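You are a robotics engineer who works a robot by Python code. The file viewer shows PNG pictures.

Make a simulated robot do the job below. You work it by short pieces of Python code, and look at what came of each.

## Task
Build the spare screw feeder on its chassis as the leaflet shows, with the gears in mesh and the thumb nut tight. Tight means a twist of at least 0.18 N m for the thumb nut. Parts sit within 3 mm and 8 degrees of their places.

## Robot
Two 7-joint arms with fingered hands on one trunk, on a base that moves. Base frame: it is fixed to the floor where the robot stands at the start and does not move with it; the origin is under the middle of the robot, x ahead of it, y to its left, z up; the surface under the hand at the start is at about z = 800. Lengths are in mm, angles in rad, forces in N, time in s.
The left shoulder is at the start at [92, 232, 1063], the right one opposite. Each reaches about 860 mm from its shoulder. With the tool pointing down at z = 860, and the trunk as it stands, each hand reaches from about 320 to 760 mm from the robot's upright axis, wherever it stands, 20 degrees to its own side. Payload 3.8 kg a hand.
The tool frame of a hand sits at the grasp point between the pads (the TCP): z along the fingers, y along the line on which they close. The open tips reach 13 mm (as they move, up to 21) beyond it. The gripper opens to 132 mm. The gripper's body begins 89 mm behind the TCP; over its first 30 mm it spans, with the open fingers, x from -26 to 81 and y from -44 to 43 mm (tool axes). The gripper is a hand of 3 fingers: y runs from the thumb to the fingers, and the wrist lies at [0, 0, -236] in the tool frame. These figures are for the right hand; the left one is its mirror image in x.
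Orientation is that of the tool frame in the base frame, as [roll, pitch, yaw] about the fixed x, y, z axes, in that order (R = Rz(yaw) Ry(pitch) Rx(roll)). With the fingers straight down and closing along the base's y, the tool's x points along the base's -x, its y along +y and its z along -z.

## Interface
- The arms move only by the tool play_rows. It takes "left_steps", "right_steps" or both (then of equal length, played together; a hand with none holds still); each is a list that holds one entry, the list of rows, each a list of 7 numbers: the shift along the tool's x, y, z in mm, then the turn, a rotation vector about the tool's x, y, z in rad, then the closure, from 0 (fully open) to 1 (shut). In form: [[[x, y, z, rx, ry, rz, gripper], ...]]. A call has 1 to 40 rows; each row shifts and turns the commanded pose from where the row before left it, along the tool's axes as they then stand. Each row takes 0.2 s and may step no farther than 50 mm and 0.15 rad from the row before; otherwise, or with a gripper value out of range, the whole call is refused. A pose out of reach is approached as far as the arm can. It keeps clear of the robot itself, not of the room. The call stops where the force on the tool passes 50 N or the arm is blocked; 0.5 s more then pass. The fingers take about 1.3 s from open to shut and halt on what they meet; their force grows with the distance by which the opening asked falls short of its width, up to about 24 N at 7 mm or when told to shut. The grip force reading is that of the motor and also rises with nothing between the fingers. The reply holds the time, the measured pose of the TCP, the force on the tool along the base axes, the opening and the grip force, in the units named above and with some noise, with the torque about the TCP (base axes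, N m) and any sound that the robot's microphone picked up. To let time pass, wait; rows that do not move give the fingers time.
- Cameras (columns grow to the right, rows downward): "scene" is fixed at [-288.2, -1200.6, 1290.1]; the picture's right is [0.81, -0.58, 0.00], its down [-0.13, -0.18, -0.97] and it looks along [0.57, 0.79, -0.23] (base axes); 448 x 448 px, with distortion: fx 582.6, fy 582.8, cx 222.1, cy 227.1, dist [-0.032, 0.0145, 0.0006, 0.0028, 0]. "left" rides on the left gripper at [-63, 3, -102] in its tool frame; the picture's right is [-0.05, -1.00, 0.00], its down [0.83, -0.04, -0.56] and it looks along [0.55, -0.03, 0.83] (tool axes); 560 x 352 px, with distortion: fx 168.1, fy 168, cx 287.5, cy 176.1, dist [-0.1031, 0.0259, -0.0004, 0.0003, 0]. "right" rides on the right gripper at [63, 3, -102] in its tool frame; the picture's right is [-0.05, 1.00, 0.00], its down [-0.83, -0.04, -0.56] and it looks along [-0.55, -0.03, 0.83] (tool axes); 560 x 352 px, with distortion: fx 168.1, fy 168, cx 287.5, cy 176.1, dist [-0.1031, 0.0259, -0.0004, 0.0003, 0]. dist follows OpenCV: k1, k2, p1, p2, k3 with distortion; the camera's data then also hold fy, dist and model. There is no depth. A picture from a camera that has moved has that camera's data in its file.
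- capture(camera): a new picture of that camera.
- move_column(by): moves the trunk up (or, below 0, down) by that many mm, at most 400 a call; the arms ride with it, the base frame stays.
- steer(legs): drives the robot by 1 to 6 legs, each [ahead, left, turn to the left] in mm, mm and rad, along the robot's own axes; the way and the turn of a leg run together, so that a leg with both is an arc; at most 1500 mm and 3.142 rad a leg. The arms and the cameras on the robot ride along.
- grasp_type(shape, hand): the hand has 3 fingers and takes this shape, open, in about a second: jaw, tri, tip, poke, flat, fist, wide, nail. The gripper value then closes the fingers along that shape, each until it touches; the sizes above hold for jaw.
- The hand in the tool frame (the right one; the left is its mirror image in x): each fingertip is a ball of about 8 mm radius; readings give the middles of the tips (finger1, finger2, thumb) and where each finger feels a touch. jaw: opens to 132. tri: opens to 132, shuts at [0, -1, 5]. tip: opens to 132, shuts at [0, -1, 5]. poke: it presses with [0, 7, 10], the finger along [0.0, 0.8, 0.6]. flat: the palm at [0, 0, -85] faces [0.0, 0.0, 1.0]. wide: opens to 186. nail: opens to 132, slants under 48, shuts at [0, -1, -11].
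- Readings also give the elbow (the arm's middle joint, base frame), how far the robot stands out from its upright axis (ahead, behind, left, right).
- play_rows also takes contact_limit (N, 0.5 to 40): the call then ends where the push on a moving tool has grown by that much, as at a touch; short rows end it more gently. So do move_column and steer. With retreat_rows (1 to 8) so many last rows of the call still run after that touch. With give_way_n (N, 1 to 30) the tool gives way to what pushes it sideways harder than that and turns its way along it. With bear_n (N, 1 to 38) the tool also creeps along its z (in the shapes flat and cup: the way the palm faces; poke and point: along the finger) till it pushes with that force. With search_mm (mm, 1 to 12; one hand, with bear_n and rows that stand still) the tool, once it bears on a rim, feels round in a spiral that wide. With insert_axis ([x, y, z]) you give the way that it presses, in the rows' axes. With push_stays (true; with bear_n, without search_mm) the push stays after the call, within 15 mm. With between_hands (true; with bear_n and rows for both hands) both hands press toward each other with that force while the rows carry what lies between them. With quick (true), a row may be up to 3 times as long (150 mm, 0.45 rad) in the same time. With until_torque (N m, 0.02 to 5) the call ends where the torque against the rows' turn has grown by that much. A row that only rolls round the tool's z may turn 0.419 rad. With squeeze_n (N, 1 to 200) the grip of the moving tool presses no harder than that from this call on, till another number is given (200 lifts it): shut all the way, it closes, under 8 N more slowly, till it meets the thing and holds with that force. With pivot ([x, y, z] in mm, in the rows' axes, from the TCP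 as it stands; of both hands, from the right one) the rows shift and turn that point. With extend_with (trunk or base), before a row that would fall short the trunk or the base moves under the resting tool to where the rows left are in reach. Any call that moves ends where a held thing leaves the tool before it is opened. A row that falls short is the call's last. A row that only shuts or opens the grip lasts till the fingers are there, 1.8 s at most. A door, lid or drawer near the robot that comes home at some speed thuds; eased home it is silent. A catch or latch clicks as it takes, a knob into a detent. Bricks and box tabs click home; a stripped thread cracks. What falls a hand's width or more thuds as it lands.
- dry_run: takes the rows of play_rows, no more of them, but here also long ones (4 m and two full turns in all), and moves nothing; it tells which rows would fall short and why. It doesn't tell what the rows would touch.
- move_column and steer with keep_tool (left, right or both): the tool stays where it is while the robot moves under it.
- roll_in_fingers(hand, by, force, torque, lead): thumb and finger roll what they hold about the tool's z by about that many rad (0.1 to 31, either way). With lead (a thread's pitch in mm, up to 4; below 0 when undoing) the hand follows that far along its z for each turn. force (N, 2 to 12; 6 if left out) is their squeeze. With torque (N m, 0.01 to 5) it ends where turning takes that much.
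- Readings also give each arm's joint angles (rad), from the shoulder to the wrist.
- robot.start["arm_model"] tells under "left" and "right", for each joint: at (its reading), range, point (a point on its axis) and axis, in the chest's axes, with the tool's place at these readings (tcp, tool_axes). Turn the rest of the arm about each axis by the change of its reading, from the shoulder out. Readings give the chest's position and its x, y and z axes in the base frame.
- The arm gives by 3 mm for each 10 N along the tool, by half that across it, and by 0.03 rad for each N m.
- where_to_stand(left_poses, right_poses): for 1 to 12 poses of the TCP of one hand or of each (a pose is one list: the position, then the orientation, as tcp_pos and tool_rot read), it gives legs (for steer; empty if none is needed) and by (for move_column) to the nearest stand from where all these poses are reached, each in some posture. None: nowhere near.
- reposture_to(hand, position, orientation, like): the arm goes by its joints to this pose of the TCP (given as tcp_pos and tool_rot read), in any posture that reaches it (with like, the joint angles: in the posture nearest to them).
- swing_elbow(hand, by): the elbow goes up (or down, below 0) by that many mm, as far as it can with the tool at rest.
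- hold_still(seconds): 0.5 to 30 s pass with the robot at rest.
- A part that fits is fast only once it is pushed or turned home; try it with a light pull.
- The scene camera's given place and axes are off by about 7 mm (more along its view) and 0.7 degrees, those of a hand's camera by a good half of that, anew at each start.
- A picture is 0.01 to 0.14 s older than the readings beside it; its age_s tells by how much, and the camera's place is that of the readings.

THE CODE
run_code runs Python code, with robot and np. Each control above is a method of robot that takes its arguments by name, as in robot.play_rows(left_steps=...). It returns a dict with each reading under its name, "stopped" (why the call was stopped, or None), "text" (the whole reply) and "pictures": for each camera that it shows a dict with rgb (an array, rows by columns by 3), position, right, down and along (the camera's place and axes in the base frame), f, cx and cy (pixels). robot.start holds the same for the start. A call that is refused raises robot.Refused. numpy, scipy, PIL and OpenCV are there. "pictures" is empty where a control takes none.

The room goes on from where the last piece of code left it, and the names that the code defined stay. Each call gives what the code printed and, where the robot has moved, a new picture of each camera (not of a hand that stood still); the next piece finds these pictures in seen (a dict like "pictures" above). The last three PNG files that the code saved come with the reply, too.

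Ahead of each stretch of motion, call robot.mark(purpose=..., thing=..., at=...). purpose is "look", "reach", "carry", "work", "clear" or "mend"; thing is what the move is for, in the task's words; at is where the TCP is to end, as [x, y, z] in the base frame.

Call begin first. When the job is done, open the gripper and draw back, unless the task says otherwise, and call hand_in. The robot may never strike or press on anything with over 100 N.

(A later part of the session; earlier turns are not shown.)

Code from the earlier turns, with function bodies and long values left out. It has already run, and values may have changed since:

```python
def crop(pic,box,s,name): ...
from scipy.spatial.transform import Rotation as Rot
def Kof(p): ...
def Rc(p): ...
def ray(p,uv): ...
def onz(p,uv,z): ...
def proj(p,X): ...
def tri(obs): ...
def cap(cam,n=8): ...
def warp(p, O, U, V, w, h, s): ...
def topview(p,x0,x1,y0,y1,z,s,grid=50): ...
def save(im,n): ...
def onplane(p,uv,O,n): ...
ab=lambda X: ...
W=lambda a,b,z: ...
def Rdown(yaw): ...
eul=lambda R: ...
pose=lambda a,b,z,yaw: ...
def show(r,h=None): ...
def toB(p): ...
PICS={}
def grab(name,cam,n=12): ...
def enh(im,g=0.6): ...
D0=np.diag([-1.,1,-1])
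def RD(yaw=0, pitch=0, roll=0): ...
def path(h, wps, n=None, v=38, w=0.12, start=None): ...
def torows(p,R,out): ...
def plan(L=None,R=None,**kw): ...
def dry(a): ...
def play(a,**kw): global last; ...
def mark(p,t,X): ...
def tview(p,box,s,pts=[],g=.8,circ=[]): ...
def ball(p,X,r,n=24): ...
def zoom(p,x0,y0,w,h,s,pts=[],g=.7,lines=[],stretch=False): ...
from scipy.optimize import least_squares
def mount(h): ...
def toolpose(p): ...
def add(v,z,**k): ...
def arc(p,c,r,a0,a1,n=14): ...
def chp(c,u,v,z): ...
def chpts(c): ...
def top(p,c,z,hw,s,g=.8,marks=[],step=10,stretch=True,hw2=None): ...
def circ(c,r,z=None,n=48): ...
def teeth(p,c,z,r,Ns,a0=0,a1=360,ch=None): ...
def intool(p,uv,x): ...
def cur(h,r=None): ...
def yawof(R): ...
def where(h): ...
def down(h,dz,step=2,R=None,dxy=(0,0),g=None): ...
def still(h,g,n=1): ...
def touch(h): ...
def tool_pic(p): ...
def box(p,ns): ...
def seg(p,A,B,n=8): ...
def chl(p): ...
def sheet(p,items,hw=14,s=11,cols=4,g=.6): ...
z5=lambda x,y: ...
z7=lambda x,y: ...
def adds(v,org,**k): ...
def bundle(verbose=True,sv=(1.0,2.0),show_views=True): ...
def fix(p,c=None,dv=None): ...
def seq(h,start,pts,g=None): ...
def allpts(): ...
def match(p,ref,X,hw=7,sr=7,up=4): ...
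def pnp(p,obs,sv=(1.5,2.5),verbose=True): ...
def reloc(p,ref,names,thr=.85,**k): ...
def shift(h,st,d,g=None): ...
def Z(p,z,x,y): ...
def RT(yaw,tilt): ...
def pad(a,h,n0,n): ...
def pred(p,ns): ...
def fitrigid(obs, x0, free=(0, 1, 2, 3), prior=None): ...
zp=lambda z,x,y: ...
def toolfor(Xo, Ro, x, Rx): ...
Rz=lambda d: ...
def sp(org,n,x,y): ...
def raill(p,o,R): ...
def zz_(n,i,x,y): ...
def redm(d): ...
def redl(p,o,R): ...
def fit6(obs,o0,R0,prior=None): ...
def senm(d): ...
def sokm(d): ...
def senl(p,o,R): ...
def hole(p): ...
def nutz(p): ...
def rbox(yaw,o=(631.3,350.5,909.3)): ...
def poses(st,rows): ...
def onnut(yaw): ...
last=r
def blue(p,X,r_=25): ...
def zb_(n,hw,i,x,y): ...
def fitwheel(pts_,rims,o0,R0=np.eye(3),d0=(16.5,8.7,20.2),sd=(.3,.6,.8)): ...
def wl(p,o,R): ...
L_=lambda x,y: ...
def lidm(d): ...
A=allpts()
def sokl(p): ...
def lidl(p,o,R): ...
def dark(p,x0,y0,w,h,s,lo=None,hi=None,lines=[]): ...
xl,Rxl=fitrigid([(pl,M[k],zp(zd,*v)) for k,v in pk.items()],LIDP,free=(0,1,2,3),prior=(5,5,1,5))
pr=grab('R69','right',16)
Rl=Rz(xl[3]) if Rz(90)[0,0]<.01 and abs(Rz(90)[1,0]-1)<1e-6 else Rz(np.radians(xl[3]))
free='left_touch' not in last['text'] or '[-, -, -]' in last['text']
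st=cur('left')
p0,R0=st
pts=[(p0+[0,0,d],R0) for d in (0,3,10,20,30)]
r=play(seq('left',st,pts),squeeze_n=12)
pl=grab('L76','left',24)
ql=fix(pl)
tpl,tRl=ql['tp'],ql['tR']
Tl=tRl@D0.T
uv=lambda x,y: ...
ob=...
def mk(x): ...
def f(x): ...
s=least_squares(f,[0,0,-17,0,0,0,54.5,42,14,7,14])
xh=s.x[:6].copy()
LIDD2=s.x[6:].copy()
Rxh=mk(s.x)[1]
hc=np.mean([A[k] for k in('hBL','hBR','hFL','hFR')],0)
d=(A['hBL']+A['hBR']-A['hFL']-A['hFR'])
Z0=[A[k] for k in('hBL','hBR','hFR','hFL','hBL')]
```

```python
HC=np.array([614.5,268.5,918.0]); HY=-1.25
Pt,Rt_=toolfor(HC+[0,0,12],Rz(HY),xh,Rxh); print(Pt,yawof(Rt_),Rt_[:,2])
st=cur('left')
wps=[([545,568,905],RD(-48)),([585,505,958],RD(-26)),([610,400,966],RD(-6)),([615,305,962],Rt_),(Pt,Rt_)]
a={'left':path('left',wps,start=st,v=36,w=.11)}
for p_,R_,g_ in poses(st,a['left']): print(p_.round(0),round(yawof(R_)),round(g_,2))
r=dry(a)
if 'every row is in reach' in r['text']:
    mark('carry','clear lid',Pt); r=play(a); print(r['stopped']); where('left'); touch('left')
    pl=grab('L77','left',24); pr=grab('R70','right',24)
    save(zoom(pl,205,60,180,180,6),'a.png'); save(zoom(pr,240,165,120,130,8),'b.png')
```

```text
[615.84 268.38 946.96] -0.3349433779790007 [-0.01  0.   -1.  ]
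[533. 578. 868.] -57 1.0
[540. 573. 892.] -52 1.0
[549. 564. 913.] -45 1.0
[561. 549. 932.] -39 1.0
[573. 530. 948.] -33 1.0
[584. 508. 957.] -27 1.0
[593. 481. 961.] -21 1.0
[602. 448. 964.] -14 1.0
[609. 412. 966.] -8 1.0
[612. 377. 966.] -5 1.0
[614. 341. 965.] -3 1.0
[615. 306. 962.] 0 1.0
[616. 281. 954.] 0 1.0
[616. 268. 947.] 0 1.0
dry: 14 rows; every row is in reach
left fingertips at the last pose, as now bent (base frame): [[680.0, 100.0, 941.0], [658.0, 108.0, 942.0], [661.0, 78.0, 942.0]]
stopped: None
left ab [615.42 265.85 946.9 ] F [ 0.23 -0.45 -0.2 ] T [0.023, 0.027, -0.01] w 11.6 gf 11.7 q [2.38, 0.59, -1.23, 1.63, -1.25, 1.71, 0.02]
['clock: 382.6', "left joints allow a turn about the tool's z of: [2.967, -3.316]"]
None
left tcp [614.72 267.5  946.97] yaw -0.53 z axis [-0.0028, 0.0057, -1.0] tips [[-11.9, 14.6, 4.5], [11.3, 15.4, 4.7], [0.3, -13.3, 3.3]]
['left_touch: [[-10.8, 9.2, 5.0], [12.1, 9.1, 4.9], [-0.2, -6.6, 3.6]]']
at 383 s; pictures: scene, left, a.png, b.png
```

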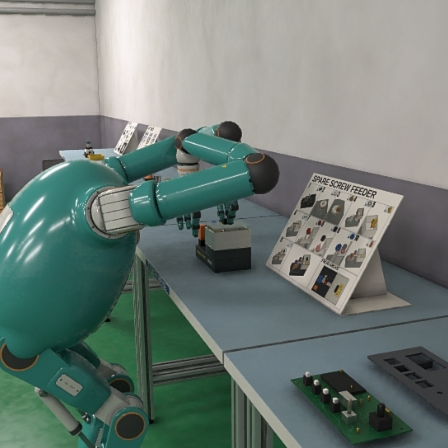

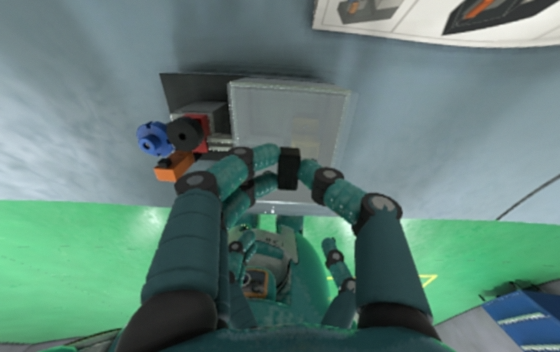

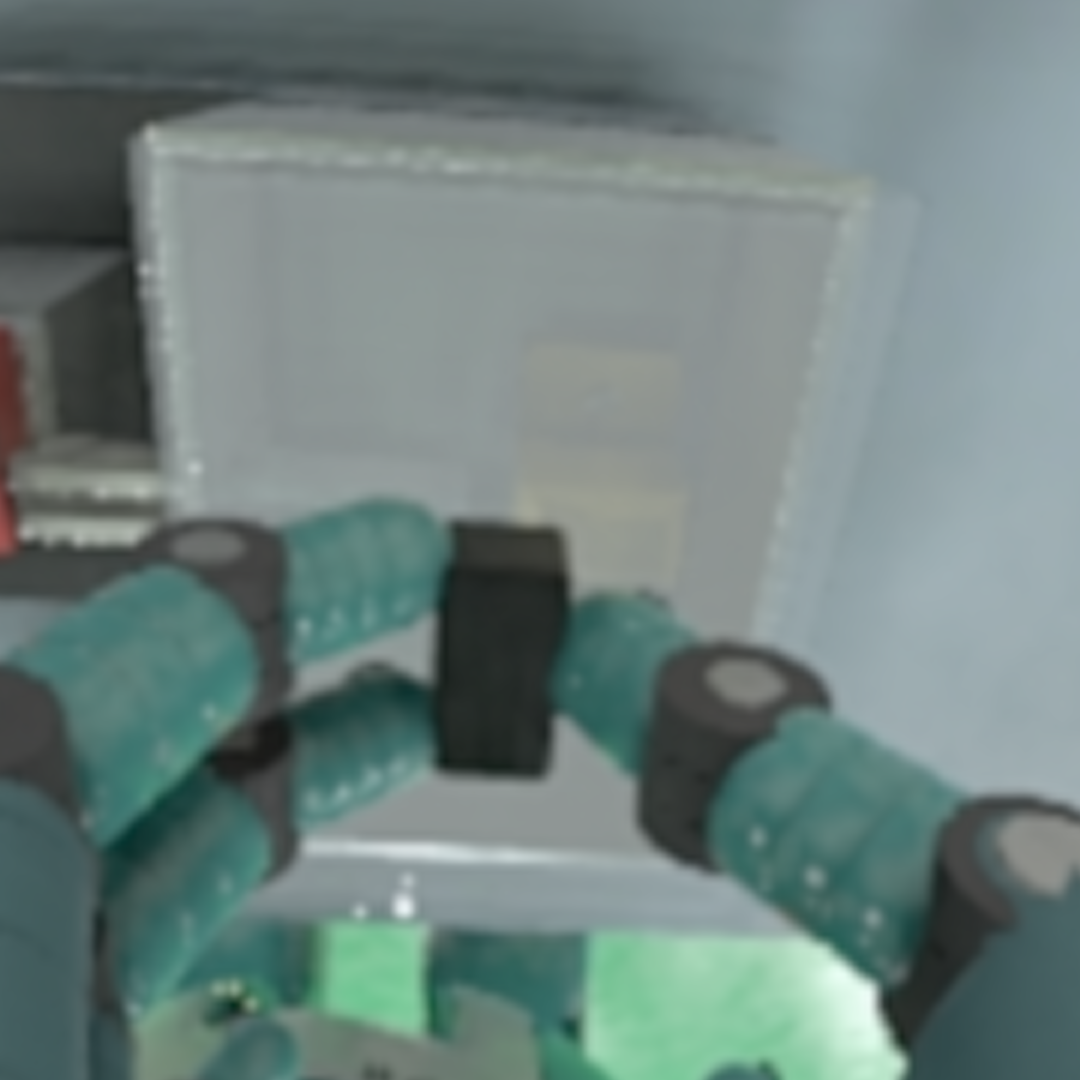

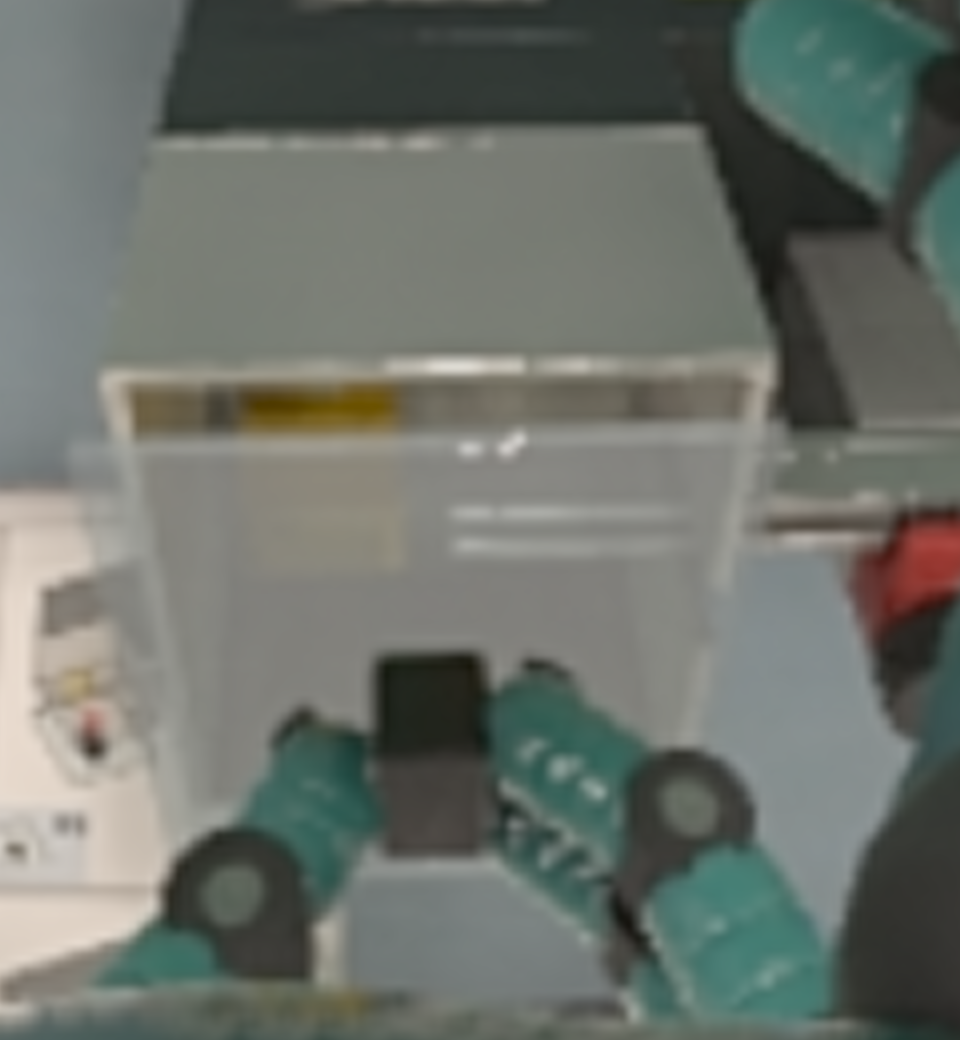

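```python
ul=lambda x,y:np.array([205+x/6,60+y/6]); ur=lambda x,y:np.array([240+x/8,165+y/8])
A0=allpts()
obs=[(A['hBL'],ul(142,123)),(A['hBR'],ul(877,180))]
for n in ['tBL','nuth']:
    for rf in ['L56','L51','L47']:
        try:
            u,s_=match(pl,PICS[rf],A[n]); print(n,rf,u,s_)
        except Exception as e: print(n,e)
tp,tR=pnp(pl,obs)
T=tR@D0.T; o=tp+T@xh[:3]; Ro=T@Rxh; print('lid',o,np.degrees(Rot.from_matrix(Ro).as_rotvec()))
LIDD=LIDD2
rim=lambda p:[seg(p,Z0[i],Z0[i+1]) for i in range(4)]
save(zoom(pl,130,55,240,180,6,lines=rim(pl)+lidl(pl,o,Ro),pts=[proj(fix(pl),A[k]).ravel() for k in('tBL','nuth','tip')]),'a.png')
save(zoom(pl,130,55,240,180,6),'c.png')
obs=[(A['hFR'],ur(100,368)),(A['hFL'],ur(776,349)),(A['gFR'],ur(155,133)),(A['gFL'],ur(700,122))]
pnp(pr,obs)
save(np.hstack([zoom(pr,240,165,120,130,7,lines=rim(pr)+lidl(pr,o,Ro)),zoom(pr,240,165,120,130,7)]),'b.png')
```

```text
tBL L56 [159.63  74.61] 0.9826564192771912
tBL L51 [159.88  73.61] 0.9773406982421875
tBL L47 [159.13  73.61] 0.9961804151535034
nuth L56 [181.82 135.32] 0.9620882272720337
nuth L51 [181.07 132.07] 0.973023533821106
nuth L47 [182.57 137.57] 0.5988473892211914
dv [ 0.46 -0.65 -1.01 -0.14  0.1  -1.  ] res [[0.1, -0.1], [-0.1, 0.1]] 
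 tcp [615.18 266.85 945.95] yaw -0.58 [-0.0029, 0.0056, -1.0]
lid [613.89 266.99 928.98] [ 0.04 -0.2  -1.5 ]
dv [ 0.77 -0.21  2.79 -1.3  -0.17  0.47] res [[-0.1, 0.3], [0.5, -0.0], [0.1, -0.1], [-0.7, -0.1]] 
 tcp [500.12 261.49 930.95] yaw 0.14 [-0.002, -0.0028, -1.0]
at 383 s; pictures: a.png, c.png, b.png
```

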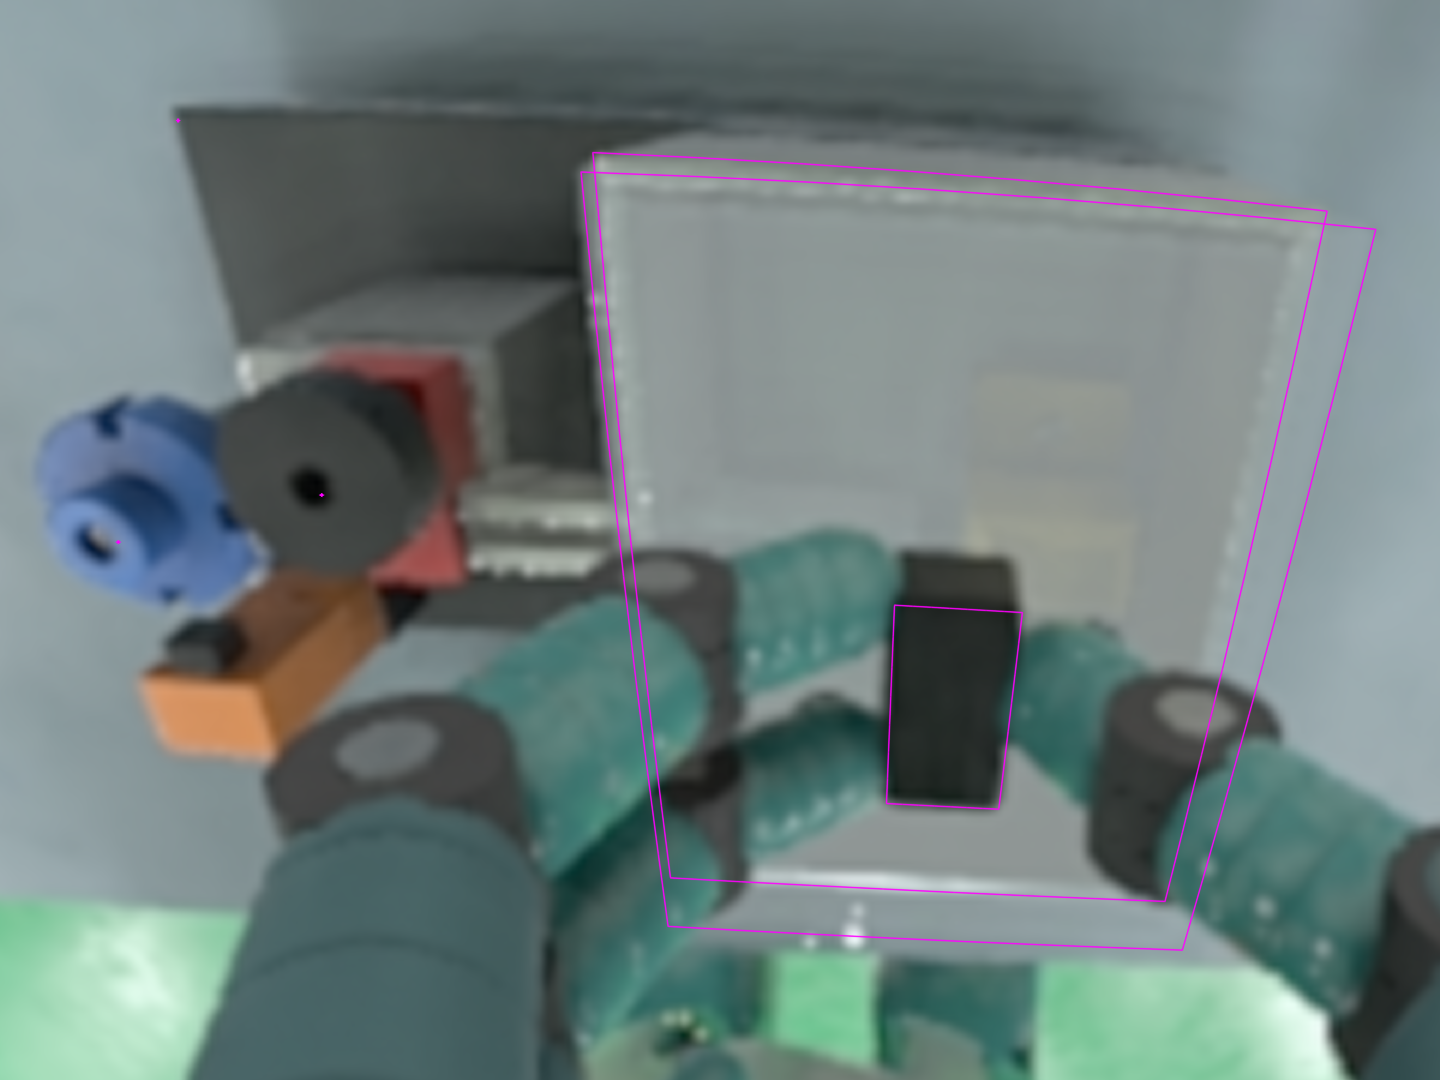

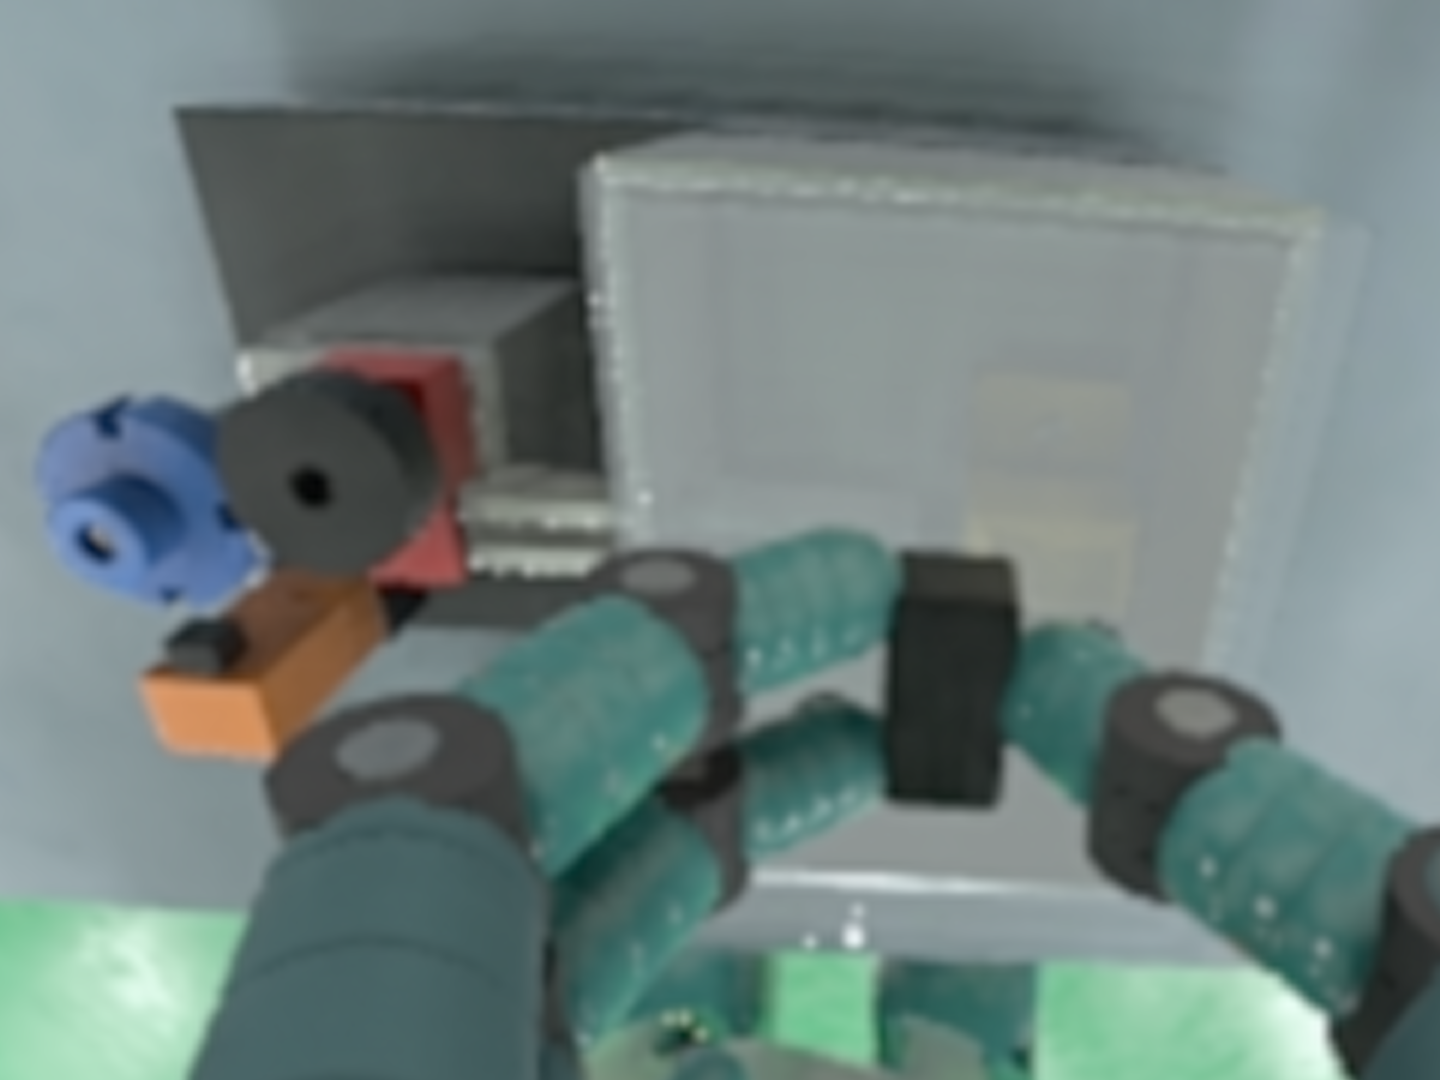

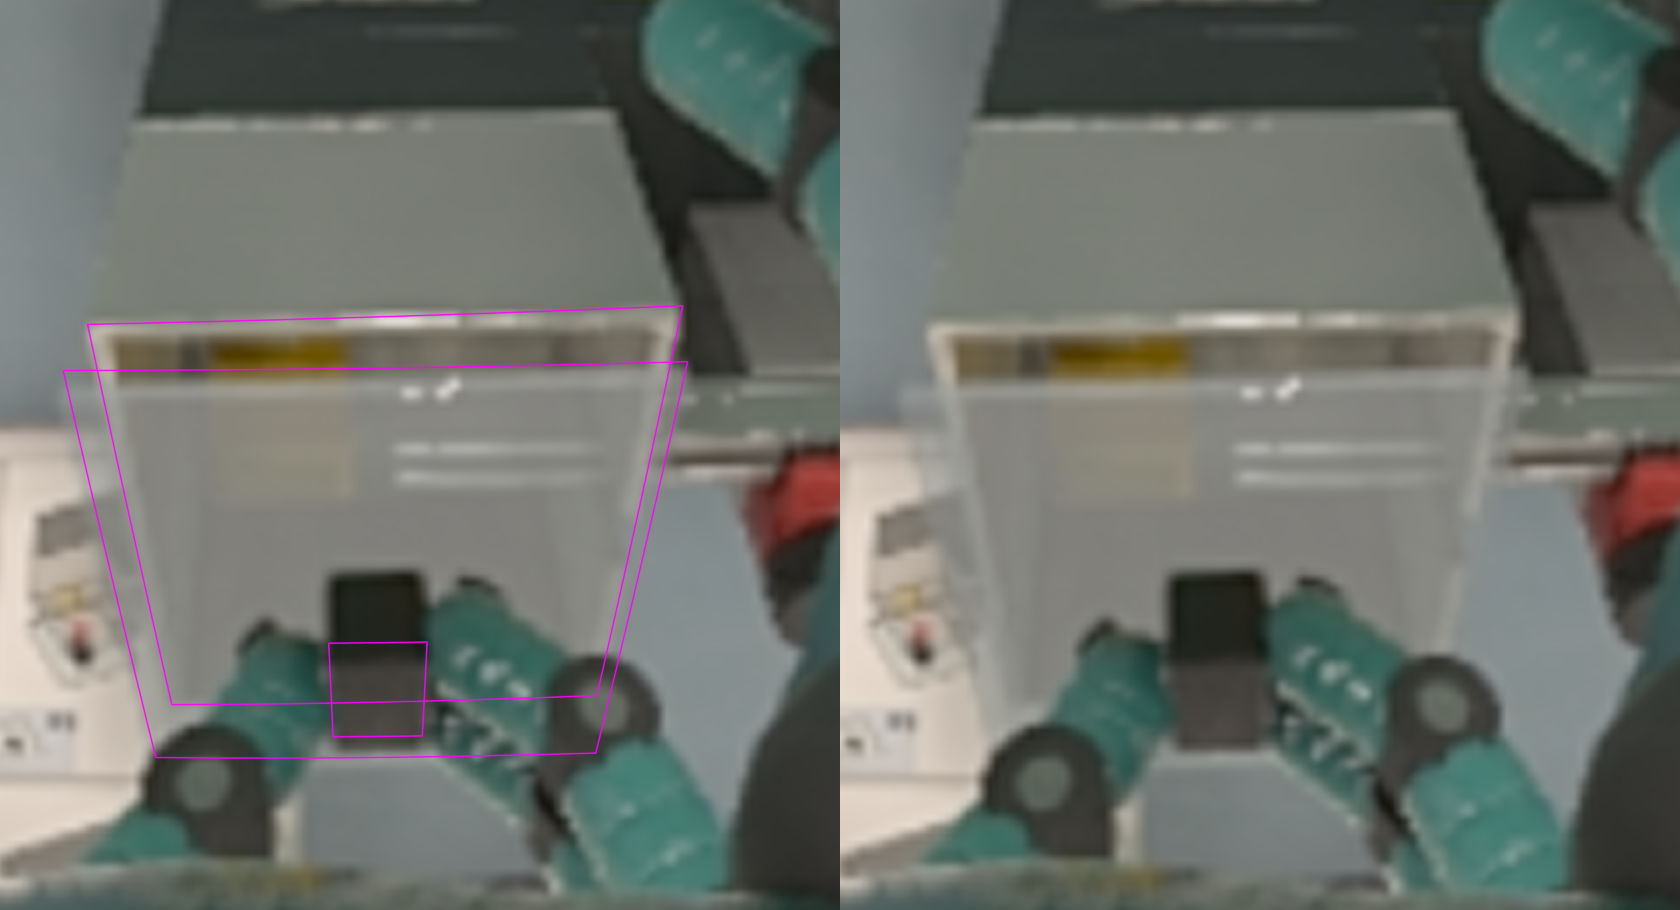

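```python
u6=lambda x,y:np.array([130+x/6,55+y/6]); u7=lambda x,y:np.array([240+(x-840)/7,165+y/7]); u69=lambda x,y:np.array([240+x/8,145+y/8])
oL_h={'BL':ul(142,123),'BR':ul(877,180)}
oR_h={'FR':ur(100,368),'FL':ur(776,349)}
oL_l=dict(ob)
oR_l={'P3':u7(901,396),'P4':u7(1531,380),'t3':u7(1168,661),'t4':u7(1267,659),'t1':u7(1262,749),'t2':u7(1175,751),'b3':u7(1168,571),'b4':u7(1263,569)}
oL_w=[(A['nuth'],u6(311,487)),(A['tBL'],u6(176,108))]
oR_w=[(A['gFR'],ur(155,133)),(A['gFL'],ur(700,122))]
def joint(pl,pr,oL_h,oR_h,oL_l,oR_l,oL_w,oR_w,extra=None):
    def un(x):
        ql=fix(pl,None,x[:6]); qr=fix(pr,None,x[6:12])
        h=x[12:16]; hd=x[16:18]; Rh=Rz(h[3])
        H={k:h[:3]+Rh@np.array([sx*hd[0],sy*hd[1],0]) for k,sx,sy in(('BL',1,1),('BR',1,-1),('FR',-1,-1),('FL',-1,1))}
        M,R=mk(x[18:]); T=ql['tR']@D0.T; o=ql['tp']+T@x[18:21]; Ro=T@R
        return ql,qr,H,{k:o+Ro@np.array(v) for k,v in M.items()},o,Ro
    def f(x):
        ql,qr,H,Ld,o,Ro=un(x); r=[]
        for q,ob_,P,w in((ql,oL_h,H,.4),(qr,oR_h,H,.4),(ql,oL_l,Ld,.45),(qr,oR_l,Ld,.5)):
            for k,u in ob_.items(): r+=list((proj(q,P[k])-u).ravel()/w)
        for q,ob_ in((ql,oL_w),(qr,oR_w)):
            for X,u in ob_: r+=list((proj(q,X)-u).ravel()/.8)
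        r+=list(x[:3]/2)+list(x[3:6]/4)+list(x[6:9]/2)+list(x[9:12]/4)
        r+=list((x[12:16]-[*HC,HY])/[1,1,1,.5])+[(x[16]-54.6)/.8,(x[17]-42.5)/.5,(x[16]-x[24])/.4,(x[17]-x[25])/.4]
        r+=[(x[20]+17)/.7,x[21]/.5,x[22]/.5,(x[27]-7)/.4]
        return np.array(r)
    s=least_squares(f,np.r_[np.zeros(12),HC,HY,54.6,42.5,xh,LIDD2],loss='soft_l1',f_scale=2)
    ql,qr,H,Ld,o,Ro=un(s.x); print('hopper',s.x[12:18].round(2),'\nlid',o,np.degrees(Rot.from_matrix(Ro).as_rotvec()),'in hand',s.x[18:].round(2),'\ntcp',ql['tp'],'dv',s.x[:12].round(1),'\nres',s.fun.round(1).tolist())
    C=np.linalg.inv(s.jac.T@s.jac)
    def rel(x): return un(x)[4]-x[12:15]
    J=np.array([(rel(s.x+1e-3*e)-rel(s.x))/1e-3 for e in np.eye(len(s.x))]).T
    print('lid - hopper',rel(s.x),'sd',np.sqrt(np.diag(J@C@J.T)))
    return s.x,un(s.x)
xj,(ql,qr,H,Ld,o,Ro)=joint(pl,pr,oL_h,oR_h,oL_l,oR_l,oL_w,oR_w)
pl['dv']=xj[:6]; pr['dv']=xj[6:12]; LIDD=xj[24:]
Z0=[H[k] for k in('BL','BR','FR','FL','BL')]
save(zoom(pl,205,60,180,180,6,lines=rim(pl)+lidl(pl,o,Ro)),'a.png')
save(zoom(pr,240,165,120,130,8,lines=rim(pr)+lidl(pr,o,Ro)),'b.png')
```

```text
hopper [614.31 268.15 917.65  -1.32  54.69  42.55] 
lid [614.03 266.26 930.87] [ 0.16  0.35 -1.3 ] in hand [ -0.64   0.14 -15.7   -0.14  -0.    -1.01  54.43  42.15  13.87   7.09  15.7 ] 
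tcp [614.76 266.03 946.57] dv [ 0.  -1.5 -0.4 -0.4  3.3  4.1  0.7 -0.7  1.8  2.7 -0.2 -1.9] 
res [1.0, 0.7, -0.6, -0.8, -0.3, -0.1, 1.1, 1.0, -1.0, 0.5, 0.3, 0.0, -0.8, 2.4, 0.8, 0.2, 0.3, 0.7, 0.3, -0.7, -0.5, -1.1, -0.2, -2.1, -0.6, -0.5, -0.6, 0.6, 0.2, 0.2, 0.1, 0.3, 0.4, 0.3, -0.3, 0.1, 0.3, -1.4, -0.5, -1.3, 1.1, -0.1, -0.5, 0.6, 0.4, 0.7, -0.3, 0.2, 0.0, -0.7, -0.2, -0.1, 0.8, 1.0, 0.4, -0.4, 0.9, 0.7, -0.1, -0.5, -0.2, -0.3, -0.4, -0.1, 0.1, 0.1, 0.7, 1.0, 1.9, -0.3, -0.0, 0.2]
lid - hopper [-0.28 -1.89 13.23] sd [0.35 0.23 0.67]
at 383 s; pictures: a.png, b.png
```

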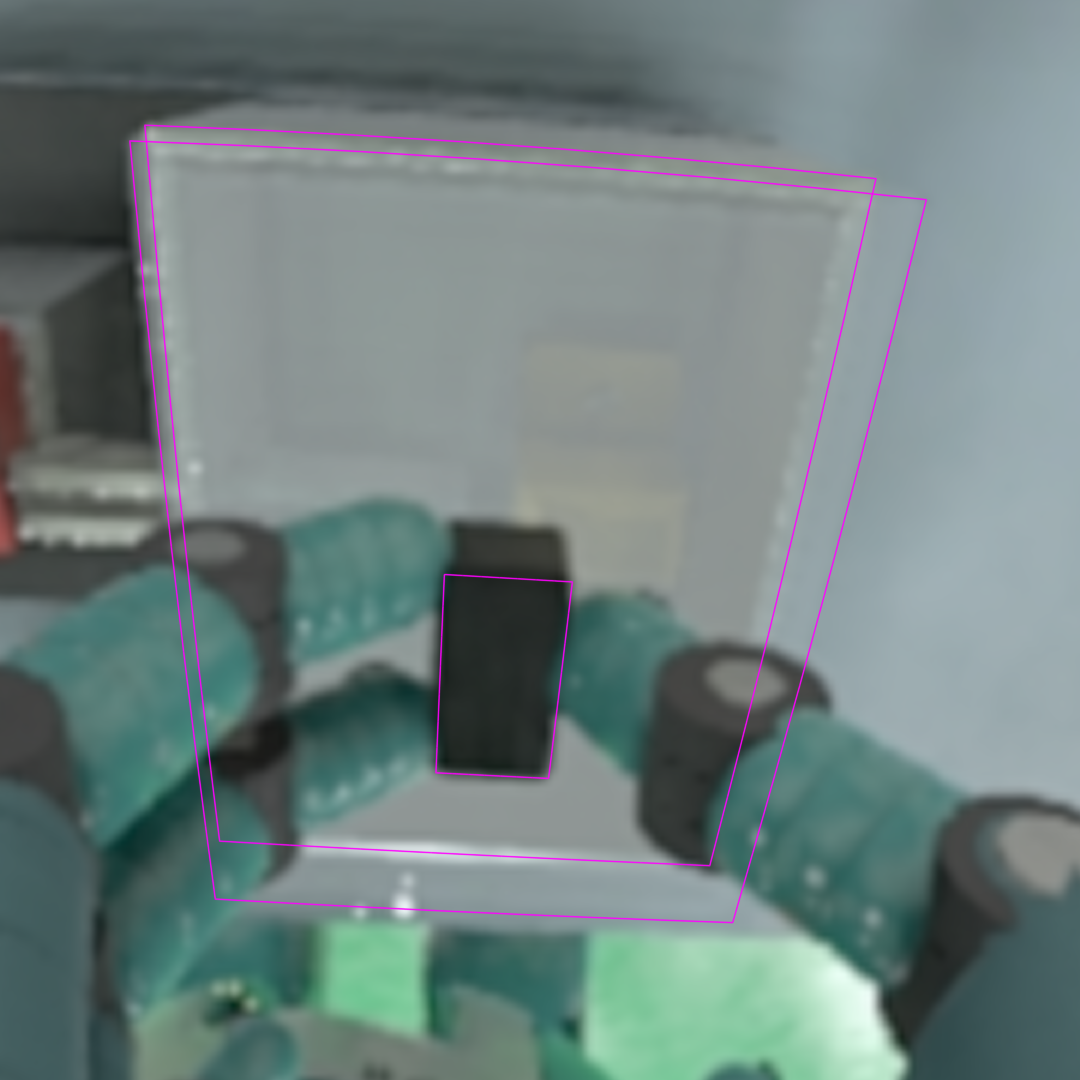

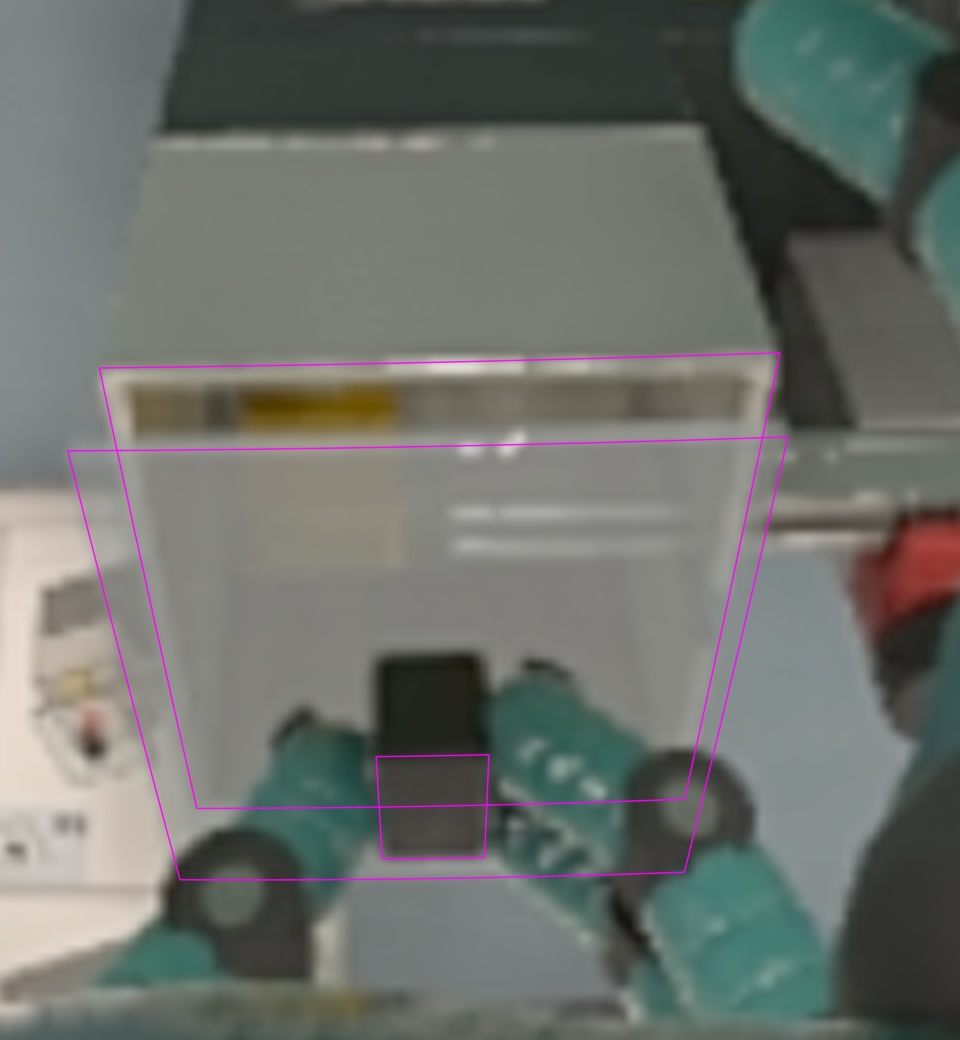

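```python
st=cur('left'); p0,R0=st
mark('carry','clear lid',[615,268,936])
pts=[(p0+[.3,1.8,-1.5],R0)]+[(p0+[.3,1.8,-d],R0) for d in (3,4.5,6,7.5,9,10,11,12,13,14)]
r=play(seq('left',st,pts),contact_limit=3)
print(r['stopped']); p1,_=where('left'); print(p1-p0); touch('left')
pl=grab('L78','left',24); pr=grab('R71','right',24)
save(zoom(pl,130,55,240,180,6),'a.png'); save(zoom(pr,240,165,120,130,8),'b.png')
```

```text
stopped: stopped in row 9 (left hand): the force on the tool changed by as much as was asked; the commanded pose now lies on the row's line, as far along as the tool got
left ab [615.74 269.16 937.3 ] F [-1.14 -0.01  0.1 ] T [-0.008, -0.044, -0.01] w 12.0 gf 12.6 q [2.37, 0.6, -1.23, 1.65, -1.26, 1.7, 0.03]
['clock: 384.9', "left joints allow a turn about the tool's z of: [2.967, -3.316]", "stopped in row 9 (left hand): the force on the tool changed by as much as was asked; the commanded pose now lies on the row's line, as far along as the tool got"]
stopped in row 9 (left hand): the force on the tool changed by as much as was asked; the commanded pose now lies on the row's line, as far along as the tool got
left tcp [615.55 268.7  937.22] yaw -0.43 z axis [-0.0021, 0.0052, -1.0] tips [[-11.9, 14.6, 4.5], [11.3, 15.4, 4.7], [0.6, -13.9, 3.8]]
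[ 0.84  1.2  -9.74]
['left_touch: [[-11.0, 9.5, 5.3], [11.7, 9.2, 5.2], [0.0, -6.8, 4.2]]']
at 385 s; pictures: scene, left, a.png, b.png
```

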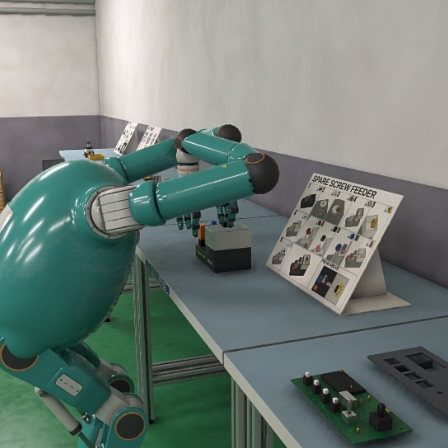

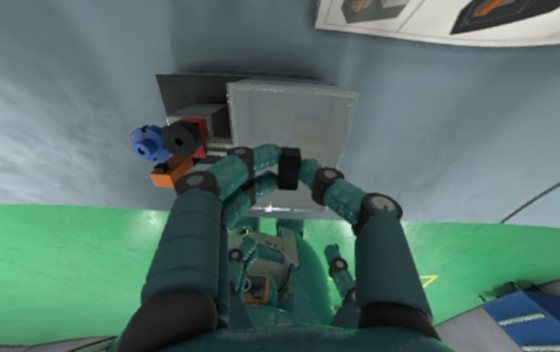

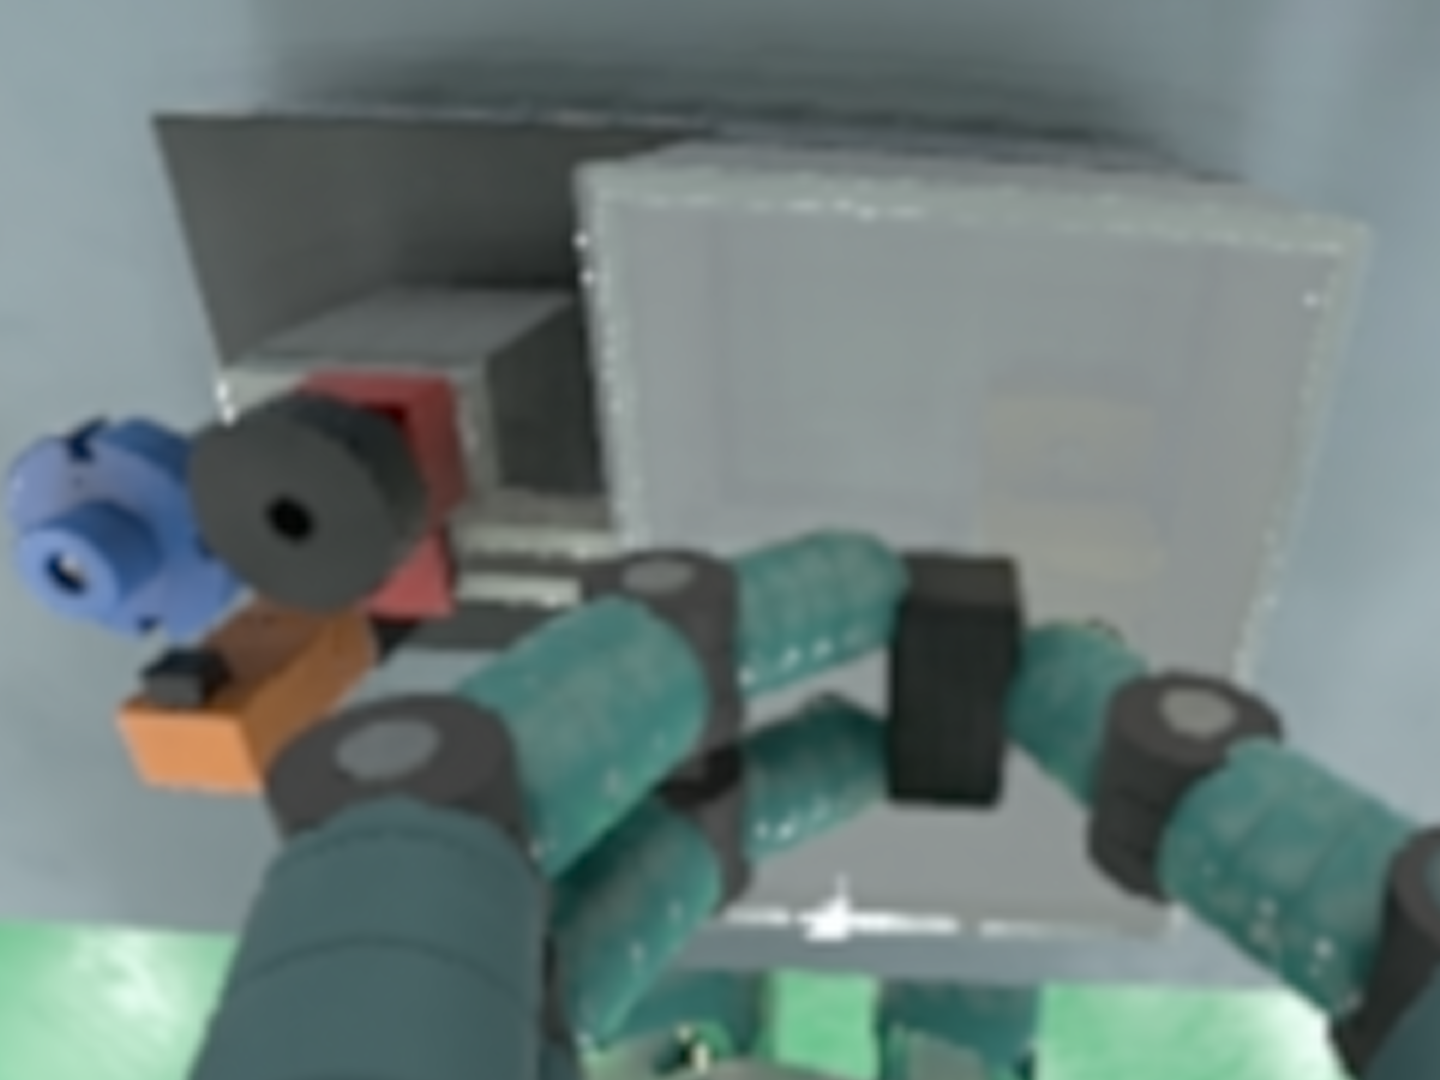

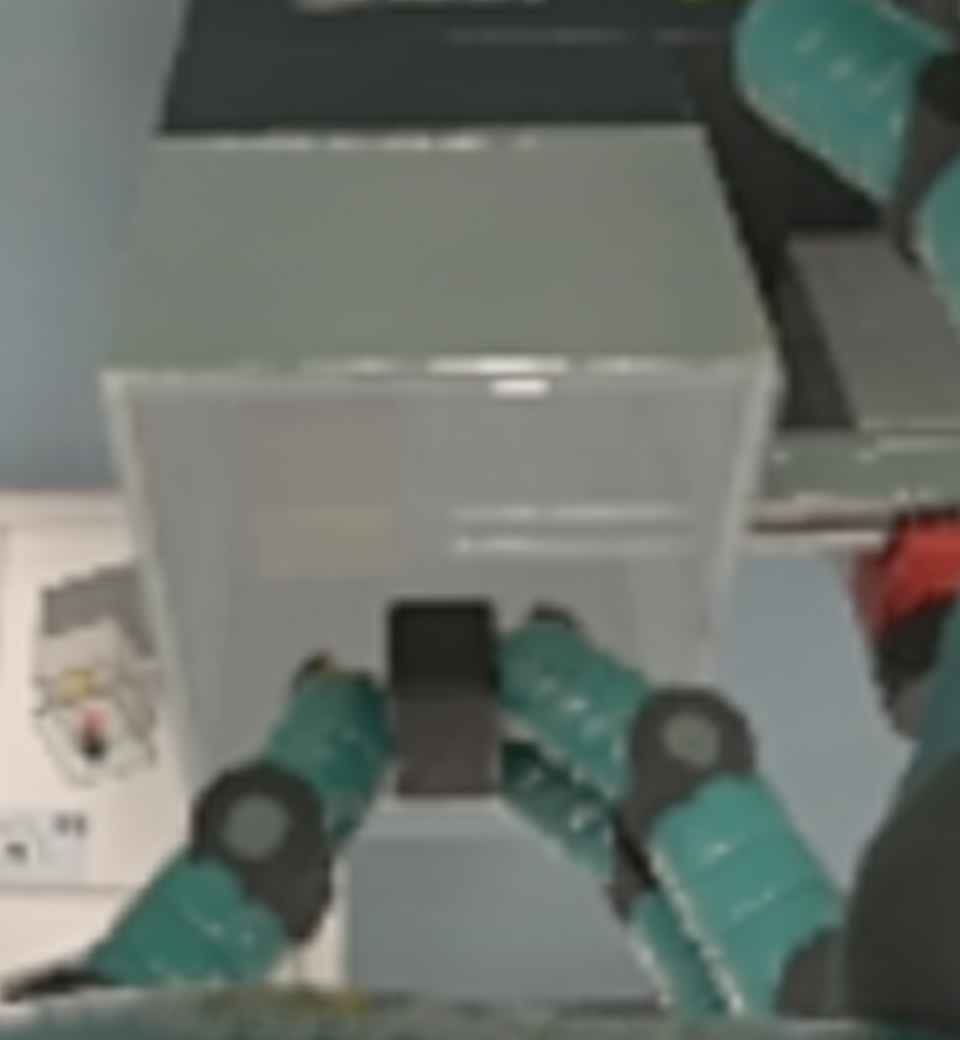

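```python
p0,_=cur('left')
mark('work','clear lid',[615,268,936])
r=play(still('left',1.0,5),bear_n=10)
print(r['stopped']); p1,_=where('left'); print(p1-p0); touch('left')
pl=grab('L79','left',24); pr=grab('R72','right',24)
save(zoom(pl,130,55,240,180,6),'a.png'); save(np.hstack([zoom(PICS['R71'],245,195,100,85,8),zoom(pr,245,195,100,85,8)]),'b.png')
```

```text
stopped: None
left ab [615.53 268.79 934.9 ] F [-0.72  0.73 12.4 ] T [0.02, -0.036, 0.01] w 12.2 gf 11.9 q [2.36, 0.6, -1.23, 1.65, -1.26, 1.7, 0.03]
['clock: 386.0', "left joints allow a turn about the tool's z of: [2.967, -3.316]"]
None
left tcp [615.92 269.67 934.87] yaw -0.45 z axis [-0.0043, 0.0027, -1.0] tips [[-11.9, 14.6, 4.5], [11.3, 15.4, 4.7], [0.5, -13.1, 3.8]]
[ 0.37  0.97 -2.35]
['left_touch: [[-11.4, 9.6, 5.1], [11.8, 8.7, 4.7], [0.4, -7.9, 4.3]]']
at 386 s; pictures: scene, a.png, b.png
```

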